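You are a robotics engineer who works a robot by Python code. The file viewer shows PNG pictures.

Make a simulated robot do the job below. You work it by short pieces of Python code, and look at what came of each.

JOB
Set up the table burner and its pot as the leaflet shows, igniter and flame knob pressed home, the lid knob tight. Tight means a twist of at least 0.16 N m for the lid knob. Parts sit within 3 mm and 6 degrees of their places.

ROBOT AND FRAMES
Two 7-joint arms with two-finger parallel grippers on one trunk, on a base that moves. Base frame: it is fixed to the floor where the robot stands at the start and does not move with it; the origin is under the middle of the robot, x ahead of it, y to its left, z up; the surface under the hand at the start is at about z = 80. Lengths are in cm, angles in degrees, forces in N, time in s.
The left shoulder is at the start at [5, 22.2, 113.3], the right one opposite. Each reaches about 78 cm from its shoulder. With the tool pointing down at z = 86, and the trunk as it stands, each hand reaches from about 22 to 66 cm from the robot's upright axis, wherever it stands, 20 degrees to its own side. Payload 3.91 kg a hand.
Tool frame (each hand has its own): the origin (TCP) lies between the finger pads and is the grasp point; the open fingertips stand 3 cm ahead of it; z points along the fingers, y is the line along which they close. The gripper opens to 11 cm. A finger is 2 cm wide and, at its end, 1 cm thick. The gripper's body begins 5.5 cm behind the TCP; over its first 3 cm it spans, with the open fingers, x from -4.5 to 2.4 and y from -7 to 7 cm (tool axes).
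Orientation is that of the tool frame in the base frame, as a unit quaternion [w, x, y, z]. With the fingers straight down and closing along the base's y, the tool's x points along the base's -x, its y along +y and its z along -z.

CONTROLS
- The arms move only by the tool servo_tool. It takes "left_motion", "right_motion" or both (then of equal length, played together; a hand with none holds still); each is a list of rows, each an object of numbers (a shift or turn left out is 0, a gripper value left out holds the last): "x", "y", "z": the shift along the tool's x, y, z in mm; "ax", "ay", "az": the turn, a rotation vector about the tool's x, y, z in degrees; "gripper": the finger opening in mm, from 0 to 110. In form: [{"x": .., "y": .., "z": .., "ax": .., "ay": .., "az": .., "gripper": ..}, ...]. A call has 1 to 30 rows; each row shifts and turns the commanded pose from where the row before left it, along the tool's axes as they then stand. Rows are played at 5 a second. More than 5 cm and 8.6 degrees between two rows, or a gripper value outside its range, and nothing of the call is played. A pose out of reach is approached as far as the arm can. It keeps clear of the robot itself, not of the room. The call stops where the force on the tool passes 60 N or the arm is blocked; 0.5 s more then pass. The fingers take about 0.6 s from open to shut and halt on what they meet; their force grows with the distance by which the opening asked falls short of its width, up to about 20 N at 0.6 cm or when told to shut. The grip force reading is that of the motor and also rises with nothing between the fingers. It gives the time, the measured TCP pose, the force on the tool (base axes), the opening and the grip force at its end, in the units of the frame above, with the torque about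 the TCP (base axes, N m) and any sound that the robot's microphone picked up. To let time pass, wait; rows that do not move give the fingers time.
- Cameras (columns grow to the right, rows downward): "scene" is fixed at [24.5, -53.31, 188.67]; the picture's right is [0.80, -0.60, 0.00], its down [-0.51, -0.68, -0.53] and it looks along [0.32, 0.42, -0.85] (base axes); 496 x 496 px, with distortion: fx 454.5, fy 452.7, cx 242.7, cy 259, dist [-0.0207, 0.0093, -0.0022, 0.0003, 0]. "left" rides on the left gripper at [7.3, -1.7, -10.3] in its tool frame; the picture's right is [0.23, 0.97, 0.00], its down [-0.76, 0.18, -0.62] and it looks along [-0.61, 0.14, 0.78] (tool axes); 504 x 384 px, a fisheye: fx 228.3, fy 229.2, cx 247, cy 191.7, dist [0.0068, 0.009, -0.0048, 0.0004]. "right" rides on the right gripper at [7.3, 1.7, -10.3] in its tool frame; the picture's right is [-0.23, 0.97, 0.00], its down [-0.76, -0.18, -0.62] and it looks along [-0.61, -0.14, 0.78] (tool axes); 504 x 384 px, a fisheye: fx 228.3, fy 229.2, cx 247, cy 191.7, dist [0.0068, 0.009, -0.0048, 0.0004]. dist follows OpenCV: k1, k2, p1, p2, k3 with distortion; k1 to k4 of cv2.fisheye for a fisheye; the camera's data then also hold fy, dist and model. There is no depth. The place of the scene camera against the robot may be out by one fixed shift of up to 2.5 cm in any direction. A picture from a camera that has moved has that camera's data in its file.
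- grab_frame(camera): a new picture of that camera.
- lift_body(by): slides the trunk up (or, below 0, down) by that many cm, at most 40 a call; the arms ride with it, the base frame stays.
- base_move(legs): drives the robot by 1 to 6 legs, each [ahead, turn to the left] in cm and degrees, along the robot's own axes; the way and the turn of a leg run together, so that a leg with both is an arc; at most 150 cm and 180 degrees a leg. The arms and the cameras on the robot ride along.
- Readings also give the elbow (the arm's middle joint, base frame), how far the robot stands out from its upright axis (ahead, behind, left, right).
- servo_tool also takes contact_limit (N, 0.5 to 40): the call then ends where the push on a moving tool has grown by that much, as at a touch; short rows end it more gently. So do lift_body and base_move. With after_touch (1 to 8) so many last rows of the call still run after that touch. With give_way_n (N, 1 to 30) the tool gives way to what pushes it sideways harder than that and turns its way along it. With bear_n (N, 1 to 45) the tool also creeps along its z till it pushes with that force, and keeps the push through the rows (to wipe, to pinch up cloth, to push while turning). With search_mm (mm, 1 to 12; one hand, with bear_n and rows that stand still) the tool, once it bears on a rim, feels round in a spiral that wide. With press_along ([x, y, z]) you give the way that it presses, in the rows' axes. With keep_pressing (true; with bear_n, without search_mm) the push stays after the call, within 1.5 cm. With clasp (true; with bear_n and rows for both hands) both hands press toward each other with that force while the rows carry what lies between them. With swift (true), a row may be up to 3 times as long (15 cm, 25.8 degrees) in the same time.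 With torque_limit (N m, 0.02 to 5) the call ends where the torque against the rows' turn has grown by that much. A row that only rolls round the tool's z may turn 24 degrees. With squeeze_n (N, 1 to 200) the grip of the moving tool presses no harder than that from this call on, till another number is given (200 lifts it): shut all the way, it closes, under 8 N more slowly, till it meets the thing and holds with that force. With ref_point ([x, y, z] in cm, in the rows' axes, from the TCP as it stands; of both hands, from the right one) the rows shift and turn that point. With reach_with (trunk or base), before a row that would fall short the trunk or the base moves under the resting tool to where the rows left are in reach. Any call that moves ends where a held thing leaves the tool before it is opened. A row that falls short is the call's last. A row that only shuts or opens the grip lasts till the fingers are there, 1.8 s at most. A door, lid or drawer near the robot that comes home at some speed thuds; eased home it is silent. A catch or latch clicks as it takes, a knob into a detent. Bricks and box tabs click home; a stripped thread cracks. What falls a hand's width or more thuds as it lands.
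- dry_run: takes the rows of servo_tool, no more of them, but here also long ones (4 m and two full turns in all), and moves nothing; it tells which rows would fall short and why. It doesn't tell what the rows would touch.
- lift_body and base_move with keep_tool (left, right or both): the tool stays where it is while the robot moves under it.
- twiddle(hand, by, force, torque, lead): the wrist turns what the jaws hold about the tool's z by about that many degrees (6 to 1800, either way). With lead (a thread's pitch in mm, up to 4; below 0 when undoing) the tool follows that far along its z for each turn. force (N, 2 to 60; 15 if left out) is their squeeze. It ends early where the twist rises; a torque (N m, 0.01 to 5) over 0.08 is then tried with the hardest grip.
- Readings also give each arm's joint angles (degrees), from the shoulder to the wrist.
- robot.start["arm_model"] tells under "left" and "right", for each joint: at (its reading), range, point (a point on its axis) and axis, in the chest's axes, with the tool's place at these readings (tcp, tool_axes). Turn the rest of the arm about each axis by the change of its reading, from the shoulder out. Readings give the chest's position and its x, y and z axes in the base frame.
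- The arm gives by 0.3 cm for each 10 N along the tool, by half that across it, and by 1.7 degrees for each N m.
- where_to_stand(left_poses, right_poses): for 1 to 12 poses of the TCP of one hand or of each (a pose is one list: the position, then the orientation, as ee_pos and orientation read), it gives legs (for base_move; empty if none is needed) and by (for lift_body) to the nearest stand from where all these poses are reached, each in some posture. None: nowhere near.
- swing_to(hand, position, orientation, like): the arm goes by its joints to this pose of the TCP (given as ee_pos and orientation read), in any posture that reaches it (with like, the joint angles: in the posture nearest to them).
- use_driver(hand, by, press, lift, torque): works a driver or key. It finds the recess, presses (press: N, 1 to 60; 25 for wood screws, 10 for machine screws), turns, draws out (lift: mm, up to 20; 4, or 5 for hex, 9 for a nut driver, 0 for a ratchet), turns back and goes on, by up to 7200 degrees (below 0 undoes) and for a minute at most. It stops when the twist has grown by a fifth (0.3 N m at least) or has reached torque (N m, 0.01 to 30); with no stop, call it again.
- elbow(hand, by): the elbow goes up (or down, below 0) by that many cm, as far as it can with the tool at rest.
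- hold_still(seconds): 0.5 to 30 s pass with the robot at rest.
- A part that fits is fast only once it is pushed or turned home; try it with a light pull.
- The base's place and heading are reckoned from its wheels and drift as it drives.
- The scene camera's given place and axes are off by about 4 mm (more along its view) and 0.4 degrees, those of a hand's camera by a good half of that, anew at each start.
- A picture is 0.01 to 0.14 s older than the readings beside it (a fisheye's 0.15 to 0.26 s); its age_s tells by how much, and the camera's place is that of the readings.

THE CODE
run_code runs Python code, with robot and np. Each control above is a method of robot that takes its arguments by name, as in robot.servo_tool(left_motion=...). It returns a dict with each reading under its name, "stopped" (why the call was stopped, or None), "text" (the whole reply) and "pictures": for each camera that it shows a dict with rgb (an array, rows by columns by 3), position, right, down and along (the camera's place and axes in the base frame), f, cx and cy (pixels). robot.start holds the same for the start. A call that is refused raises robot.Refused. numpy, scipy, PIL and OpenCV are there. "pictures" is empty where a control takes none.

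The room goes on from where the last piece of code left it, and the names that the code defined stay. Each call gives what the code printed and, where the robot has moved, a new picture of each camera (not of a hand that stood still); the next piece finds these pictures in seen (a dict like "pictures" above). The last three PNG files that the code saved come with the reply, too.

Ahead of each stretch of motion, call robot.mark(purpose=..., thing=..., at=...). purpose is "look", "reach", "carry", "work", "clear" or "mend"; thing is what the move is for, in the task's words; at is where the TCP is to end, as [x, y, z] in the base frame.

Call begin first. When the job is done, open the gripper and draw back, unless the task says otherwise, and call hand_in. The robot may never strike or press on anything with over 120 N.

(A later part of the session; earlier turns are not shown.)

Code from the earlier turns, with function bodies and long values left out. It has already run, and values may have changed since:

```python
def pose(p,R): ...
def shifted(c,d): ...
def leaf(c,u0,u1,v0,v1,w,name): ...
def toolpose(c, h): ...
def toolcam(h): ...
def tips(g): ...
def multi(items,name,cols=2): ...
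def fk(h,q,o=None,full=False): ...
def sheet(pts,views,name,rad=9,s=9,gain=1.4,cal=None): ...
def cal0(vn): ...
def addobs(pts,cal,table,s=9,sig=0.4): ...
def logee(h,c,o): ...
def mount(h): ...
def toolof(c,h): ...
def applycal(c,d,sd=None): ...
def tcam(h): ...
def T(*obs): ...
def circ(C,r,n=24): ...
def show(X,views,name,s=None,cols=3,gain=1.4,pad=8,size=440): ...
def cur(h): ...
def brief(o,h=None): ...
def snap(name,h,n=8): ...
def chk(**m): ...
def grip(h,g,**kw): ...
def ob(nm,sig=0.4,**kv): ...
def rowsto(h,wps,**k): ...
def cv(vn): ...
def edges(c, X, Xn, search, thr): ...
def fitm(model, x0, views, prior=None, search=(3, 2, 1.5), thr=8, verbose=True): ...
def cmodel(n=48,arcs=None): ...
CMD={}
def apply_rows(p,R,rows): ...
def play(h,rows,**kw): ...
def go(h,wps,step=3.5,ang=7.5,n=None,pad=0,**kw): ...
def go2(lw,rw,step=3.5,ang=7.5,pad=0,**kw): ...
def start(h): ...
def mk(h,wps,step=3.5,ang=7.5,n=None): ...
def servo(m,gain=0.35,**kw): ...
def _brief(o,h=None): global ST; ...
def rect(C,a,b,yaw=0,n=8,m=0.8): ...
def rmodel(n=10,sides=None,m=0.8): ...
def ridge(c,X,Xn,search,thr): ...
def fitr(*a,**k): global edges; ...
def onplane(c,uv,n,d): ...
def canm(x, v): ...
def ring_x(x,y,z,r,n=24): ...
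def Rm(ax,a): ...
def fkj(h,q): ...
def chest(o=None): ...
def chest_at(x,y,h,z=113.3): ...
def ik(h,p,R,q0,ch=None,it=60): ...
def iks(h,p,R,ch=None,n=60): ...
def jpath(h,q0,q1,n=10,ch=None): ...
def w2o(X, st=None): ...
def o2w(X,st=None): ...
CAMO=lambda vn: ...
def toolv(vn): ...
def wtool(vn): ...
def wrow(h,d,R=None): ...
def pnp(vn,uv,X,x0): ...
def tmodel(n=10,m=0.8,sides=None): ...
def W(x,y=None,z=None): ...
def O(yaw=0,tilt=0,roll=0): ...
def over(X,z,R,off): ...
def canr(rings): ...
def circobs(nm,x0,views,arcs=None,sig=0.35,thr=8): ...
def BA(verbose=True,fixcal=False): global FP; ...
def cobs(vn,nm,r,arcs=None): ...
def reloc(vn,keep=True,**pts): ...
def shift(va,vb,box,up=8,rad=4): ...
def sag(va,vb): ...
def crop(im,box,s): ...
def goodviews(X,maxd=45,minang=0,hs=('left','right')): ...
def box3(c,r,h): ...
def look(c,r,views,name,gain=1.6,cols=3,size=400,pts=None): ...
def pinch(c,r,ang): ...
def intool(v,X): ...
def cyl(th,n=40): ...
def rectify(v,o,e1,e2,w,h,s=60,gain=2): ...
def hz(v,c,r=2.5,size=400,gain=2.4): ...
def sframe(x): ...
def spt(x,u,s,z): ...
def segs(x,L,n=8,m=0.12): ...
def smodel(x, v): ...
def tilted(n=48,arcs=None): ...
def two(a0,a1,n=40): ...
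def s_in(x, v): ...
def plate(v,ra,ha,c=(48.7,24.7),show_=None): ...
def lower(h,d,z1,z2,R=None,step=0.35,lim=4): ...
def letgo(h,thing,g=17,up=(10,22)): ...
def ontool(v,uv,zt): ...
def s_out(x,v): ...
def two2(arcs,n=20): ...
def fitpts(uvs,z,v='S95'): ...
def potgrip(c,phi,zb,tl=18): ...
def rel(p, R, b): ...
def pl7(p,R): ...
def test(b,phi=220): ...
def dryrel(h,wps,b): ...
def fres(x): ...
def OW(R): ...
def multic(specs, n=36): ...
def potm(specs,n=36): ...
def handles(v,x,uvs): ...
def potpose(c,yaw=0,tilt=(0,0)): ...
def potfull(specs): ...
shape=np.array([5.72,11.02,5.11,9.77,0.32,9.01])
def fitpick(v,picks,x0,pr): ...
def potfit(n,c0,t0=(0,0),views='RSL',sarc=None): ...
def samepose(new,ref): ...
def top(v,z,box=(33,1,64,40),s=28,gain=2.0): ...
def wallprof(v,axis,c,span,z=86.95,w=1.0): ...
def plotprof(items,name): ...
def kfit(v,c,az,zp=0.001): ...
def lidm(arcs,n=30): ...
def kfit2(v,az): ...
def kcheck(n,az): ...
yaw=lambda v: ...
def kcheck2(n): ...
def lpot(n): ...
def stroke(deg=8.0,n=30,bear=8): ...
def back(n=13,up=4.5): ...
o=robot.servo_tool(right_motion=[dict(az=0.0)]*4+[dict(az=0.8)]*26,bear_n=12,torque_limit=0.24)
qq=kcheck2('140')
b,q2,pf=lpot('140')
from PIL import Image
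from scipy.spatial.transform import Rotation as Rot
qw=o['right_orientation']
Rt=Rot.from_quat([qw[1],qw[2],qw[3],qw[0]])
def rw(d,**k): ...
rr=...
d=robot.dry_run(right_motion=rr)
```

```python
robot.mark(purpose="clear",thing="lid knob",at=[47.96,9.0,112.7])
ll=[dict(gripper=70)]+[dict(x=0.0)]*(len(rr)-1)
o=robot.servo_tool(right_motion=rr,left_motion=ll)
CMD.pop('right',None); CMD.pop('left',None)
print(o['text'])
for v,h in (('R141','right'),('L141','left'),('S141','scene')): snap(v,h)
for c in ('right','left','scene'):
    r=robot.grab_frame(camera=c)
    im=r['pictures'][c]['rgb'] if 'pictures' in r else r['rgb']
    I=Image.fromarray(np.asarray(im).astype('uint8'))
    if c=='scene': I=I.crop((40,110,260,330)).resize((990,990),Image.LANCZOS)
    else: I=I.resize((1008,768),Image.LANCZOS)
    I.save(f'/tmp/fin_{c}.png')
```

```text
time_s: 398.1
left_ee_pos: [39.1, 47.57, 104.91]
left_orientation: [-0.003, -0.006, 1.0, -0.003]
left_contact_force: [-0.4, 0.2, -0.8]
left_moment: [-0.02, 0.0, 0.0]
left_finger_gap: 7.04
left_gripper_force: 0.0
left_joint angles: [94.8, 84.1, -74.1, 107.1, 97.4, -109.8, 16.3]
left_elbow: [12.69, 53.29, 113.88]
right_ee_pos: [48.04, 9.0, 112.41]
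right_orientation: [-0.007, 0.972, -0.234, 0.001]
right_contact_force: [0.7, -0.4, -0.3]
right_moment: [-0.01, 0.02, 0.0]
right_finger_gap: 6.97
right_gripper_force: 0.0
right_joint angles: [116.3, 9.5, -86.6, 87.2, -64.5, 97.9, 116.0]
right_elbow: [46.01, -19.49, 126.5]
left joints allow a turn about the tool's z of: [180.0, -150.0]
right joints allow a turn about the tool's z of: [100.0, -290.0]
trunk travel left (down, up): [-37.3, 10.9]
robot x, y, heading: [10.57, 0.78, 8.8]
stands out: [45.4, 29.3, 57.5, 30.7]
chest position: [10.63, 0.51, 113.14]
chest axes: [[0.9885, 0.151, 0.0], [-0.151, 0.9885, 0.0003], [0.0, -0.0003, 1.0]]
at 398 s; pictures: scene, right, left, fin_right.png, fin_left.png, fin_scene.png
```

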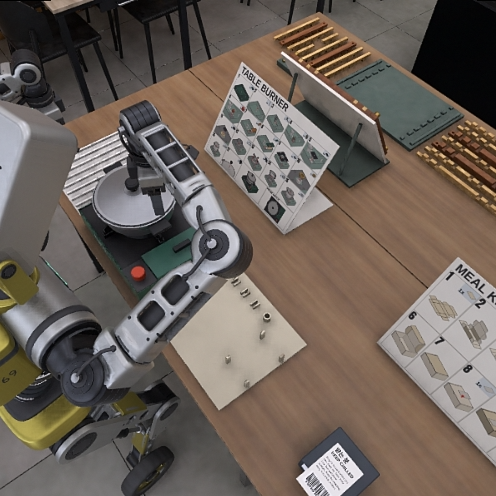

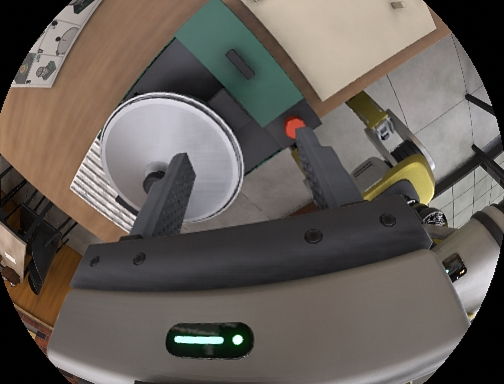

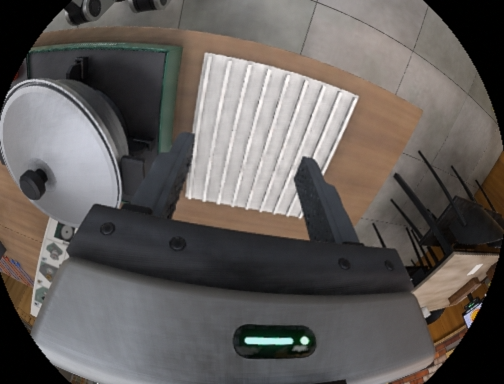

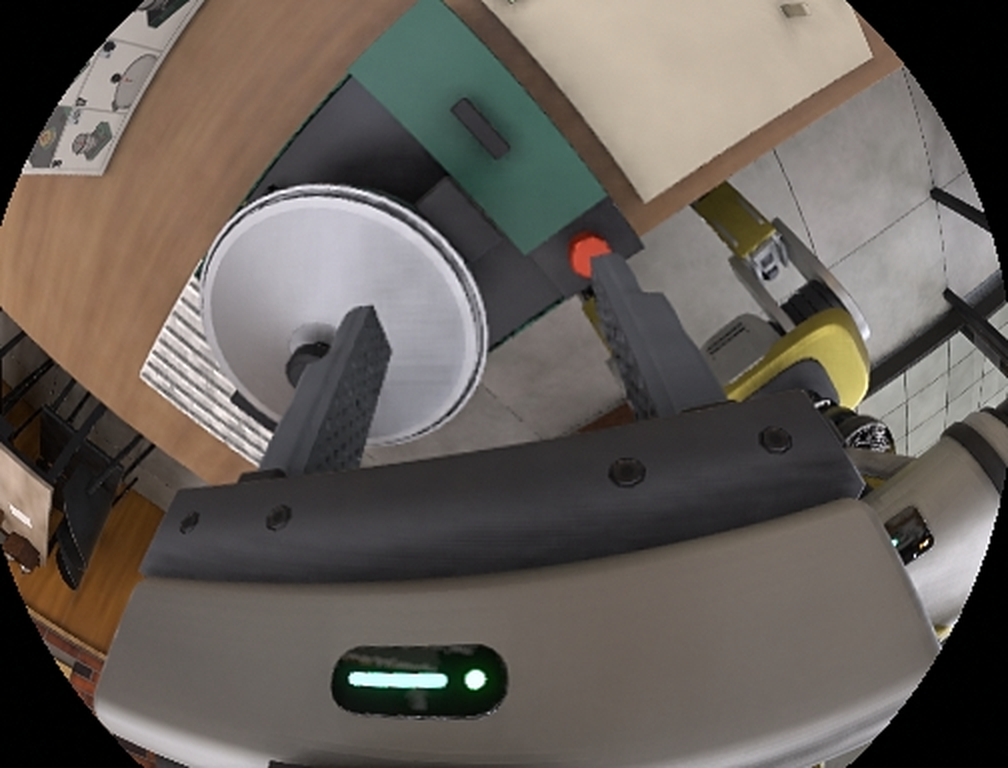

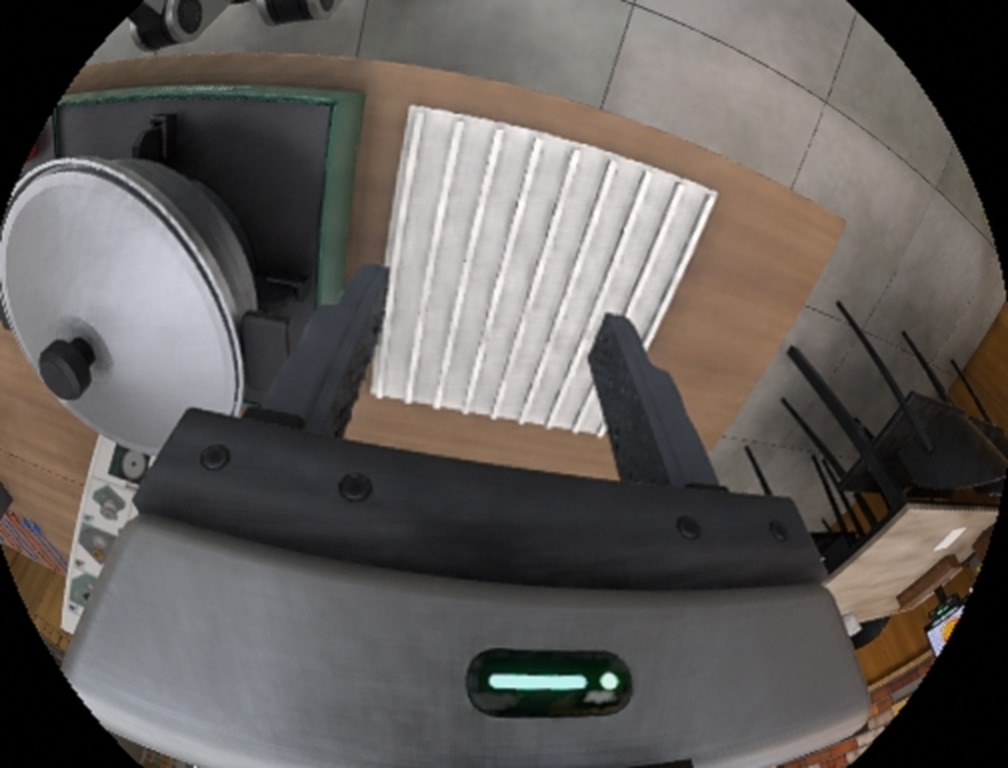

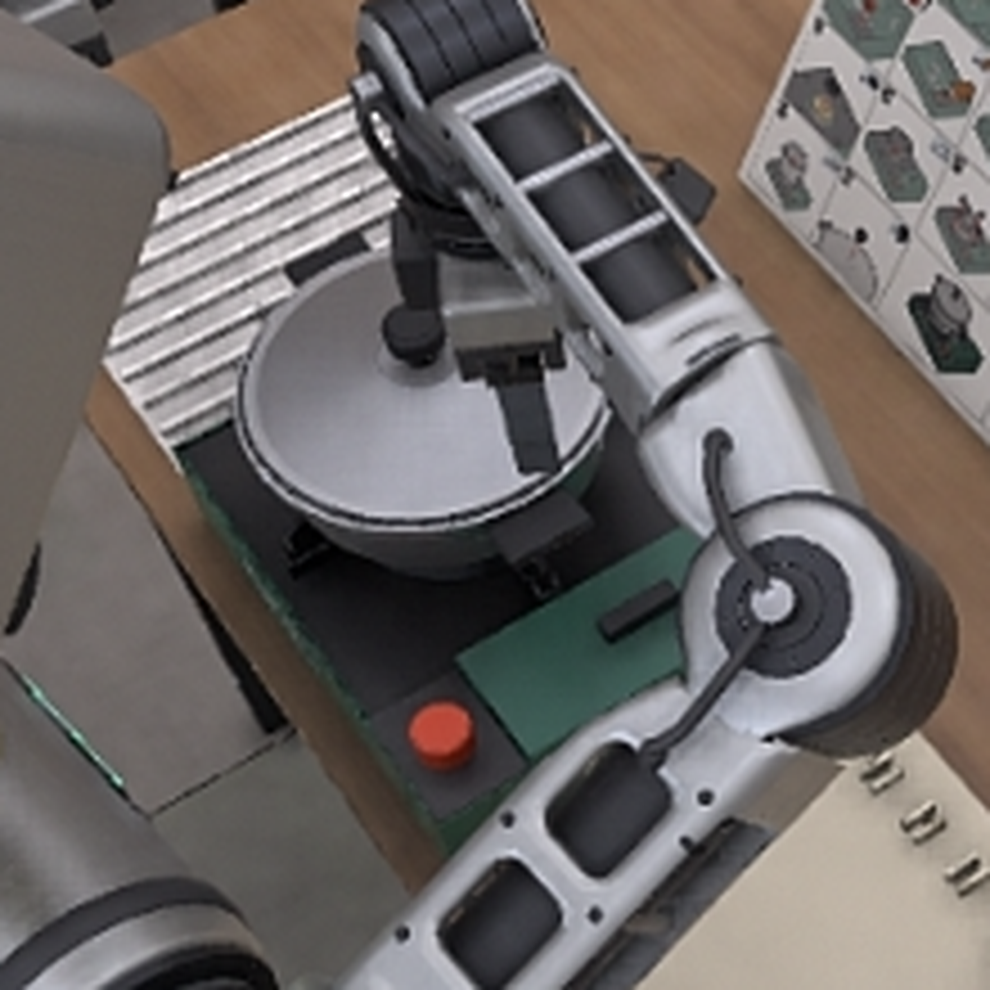

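```python
b,q2,pf=lpot('141'); print('left view',b[:3].round(2),q2[:3].round(2))
pf=potfull([{'S141':[(108,255)]},{},{}])
x=fitm(pf,np.r_[48.64,24.56,90.65,0,0,shape],['S141'],prior=[1,1,.0001,.0001,.0001]+[.0001]*6,search=(2.5,1.5,1.2))
print('scene pot',x[:3].round(2),'off axis',np.hypot(x[0]-48.585,x[1]-24.73).round(2))
try: print(handles('S141',x,[(102.8,169.1),(119,161.3),(171.5,224.4),(153.3,233.5)]))
except Exception as e: print(e)
```

```text
[48.89 24.74 90.65 -0.   -0.    5.72 11.02  5.11  9.77  0.32  9.01] {'L141x': (30, 0.13)}
[48.52 24.85 96.58  0.   -0.    9.69] {'L141x': (40, 0.5)}
left view [48.89 24.74 90.65] [48.52 24.85 96.58]
[48.66 24.62 90.65 -0.   -0.    5.72 11.02  5.11  9.77  0.32  9.01] {'S141': (36, 0.19)}
scene pot [48.66 24.62 90.65] off axis 0.14
[[ -2.36  13.81   4.55]
 [  2.59  13.73   4.55]
 [  2.75 -13.29   4.55]
 [ -2.35 -12.97   4.55]] [0.16 0.32 4.55]
90.17781771779057
at 398 s; pictures: none, as the robot has not moved
```

Request:
hand_in()

```text
Handed in.
```

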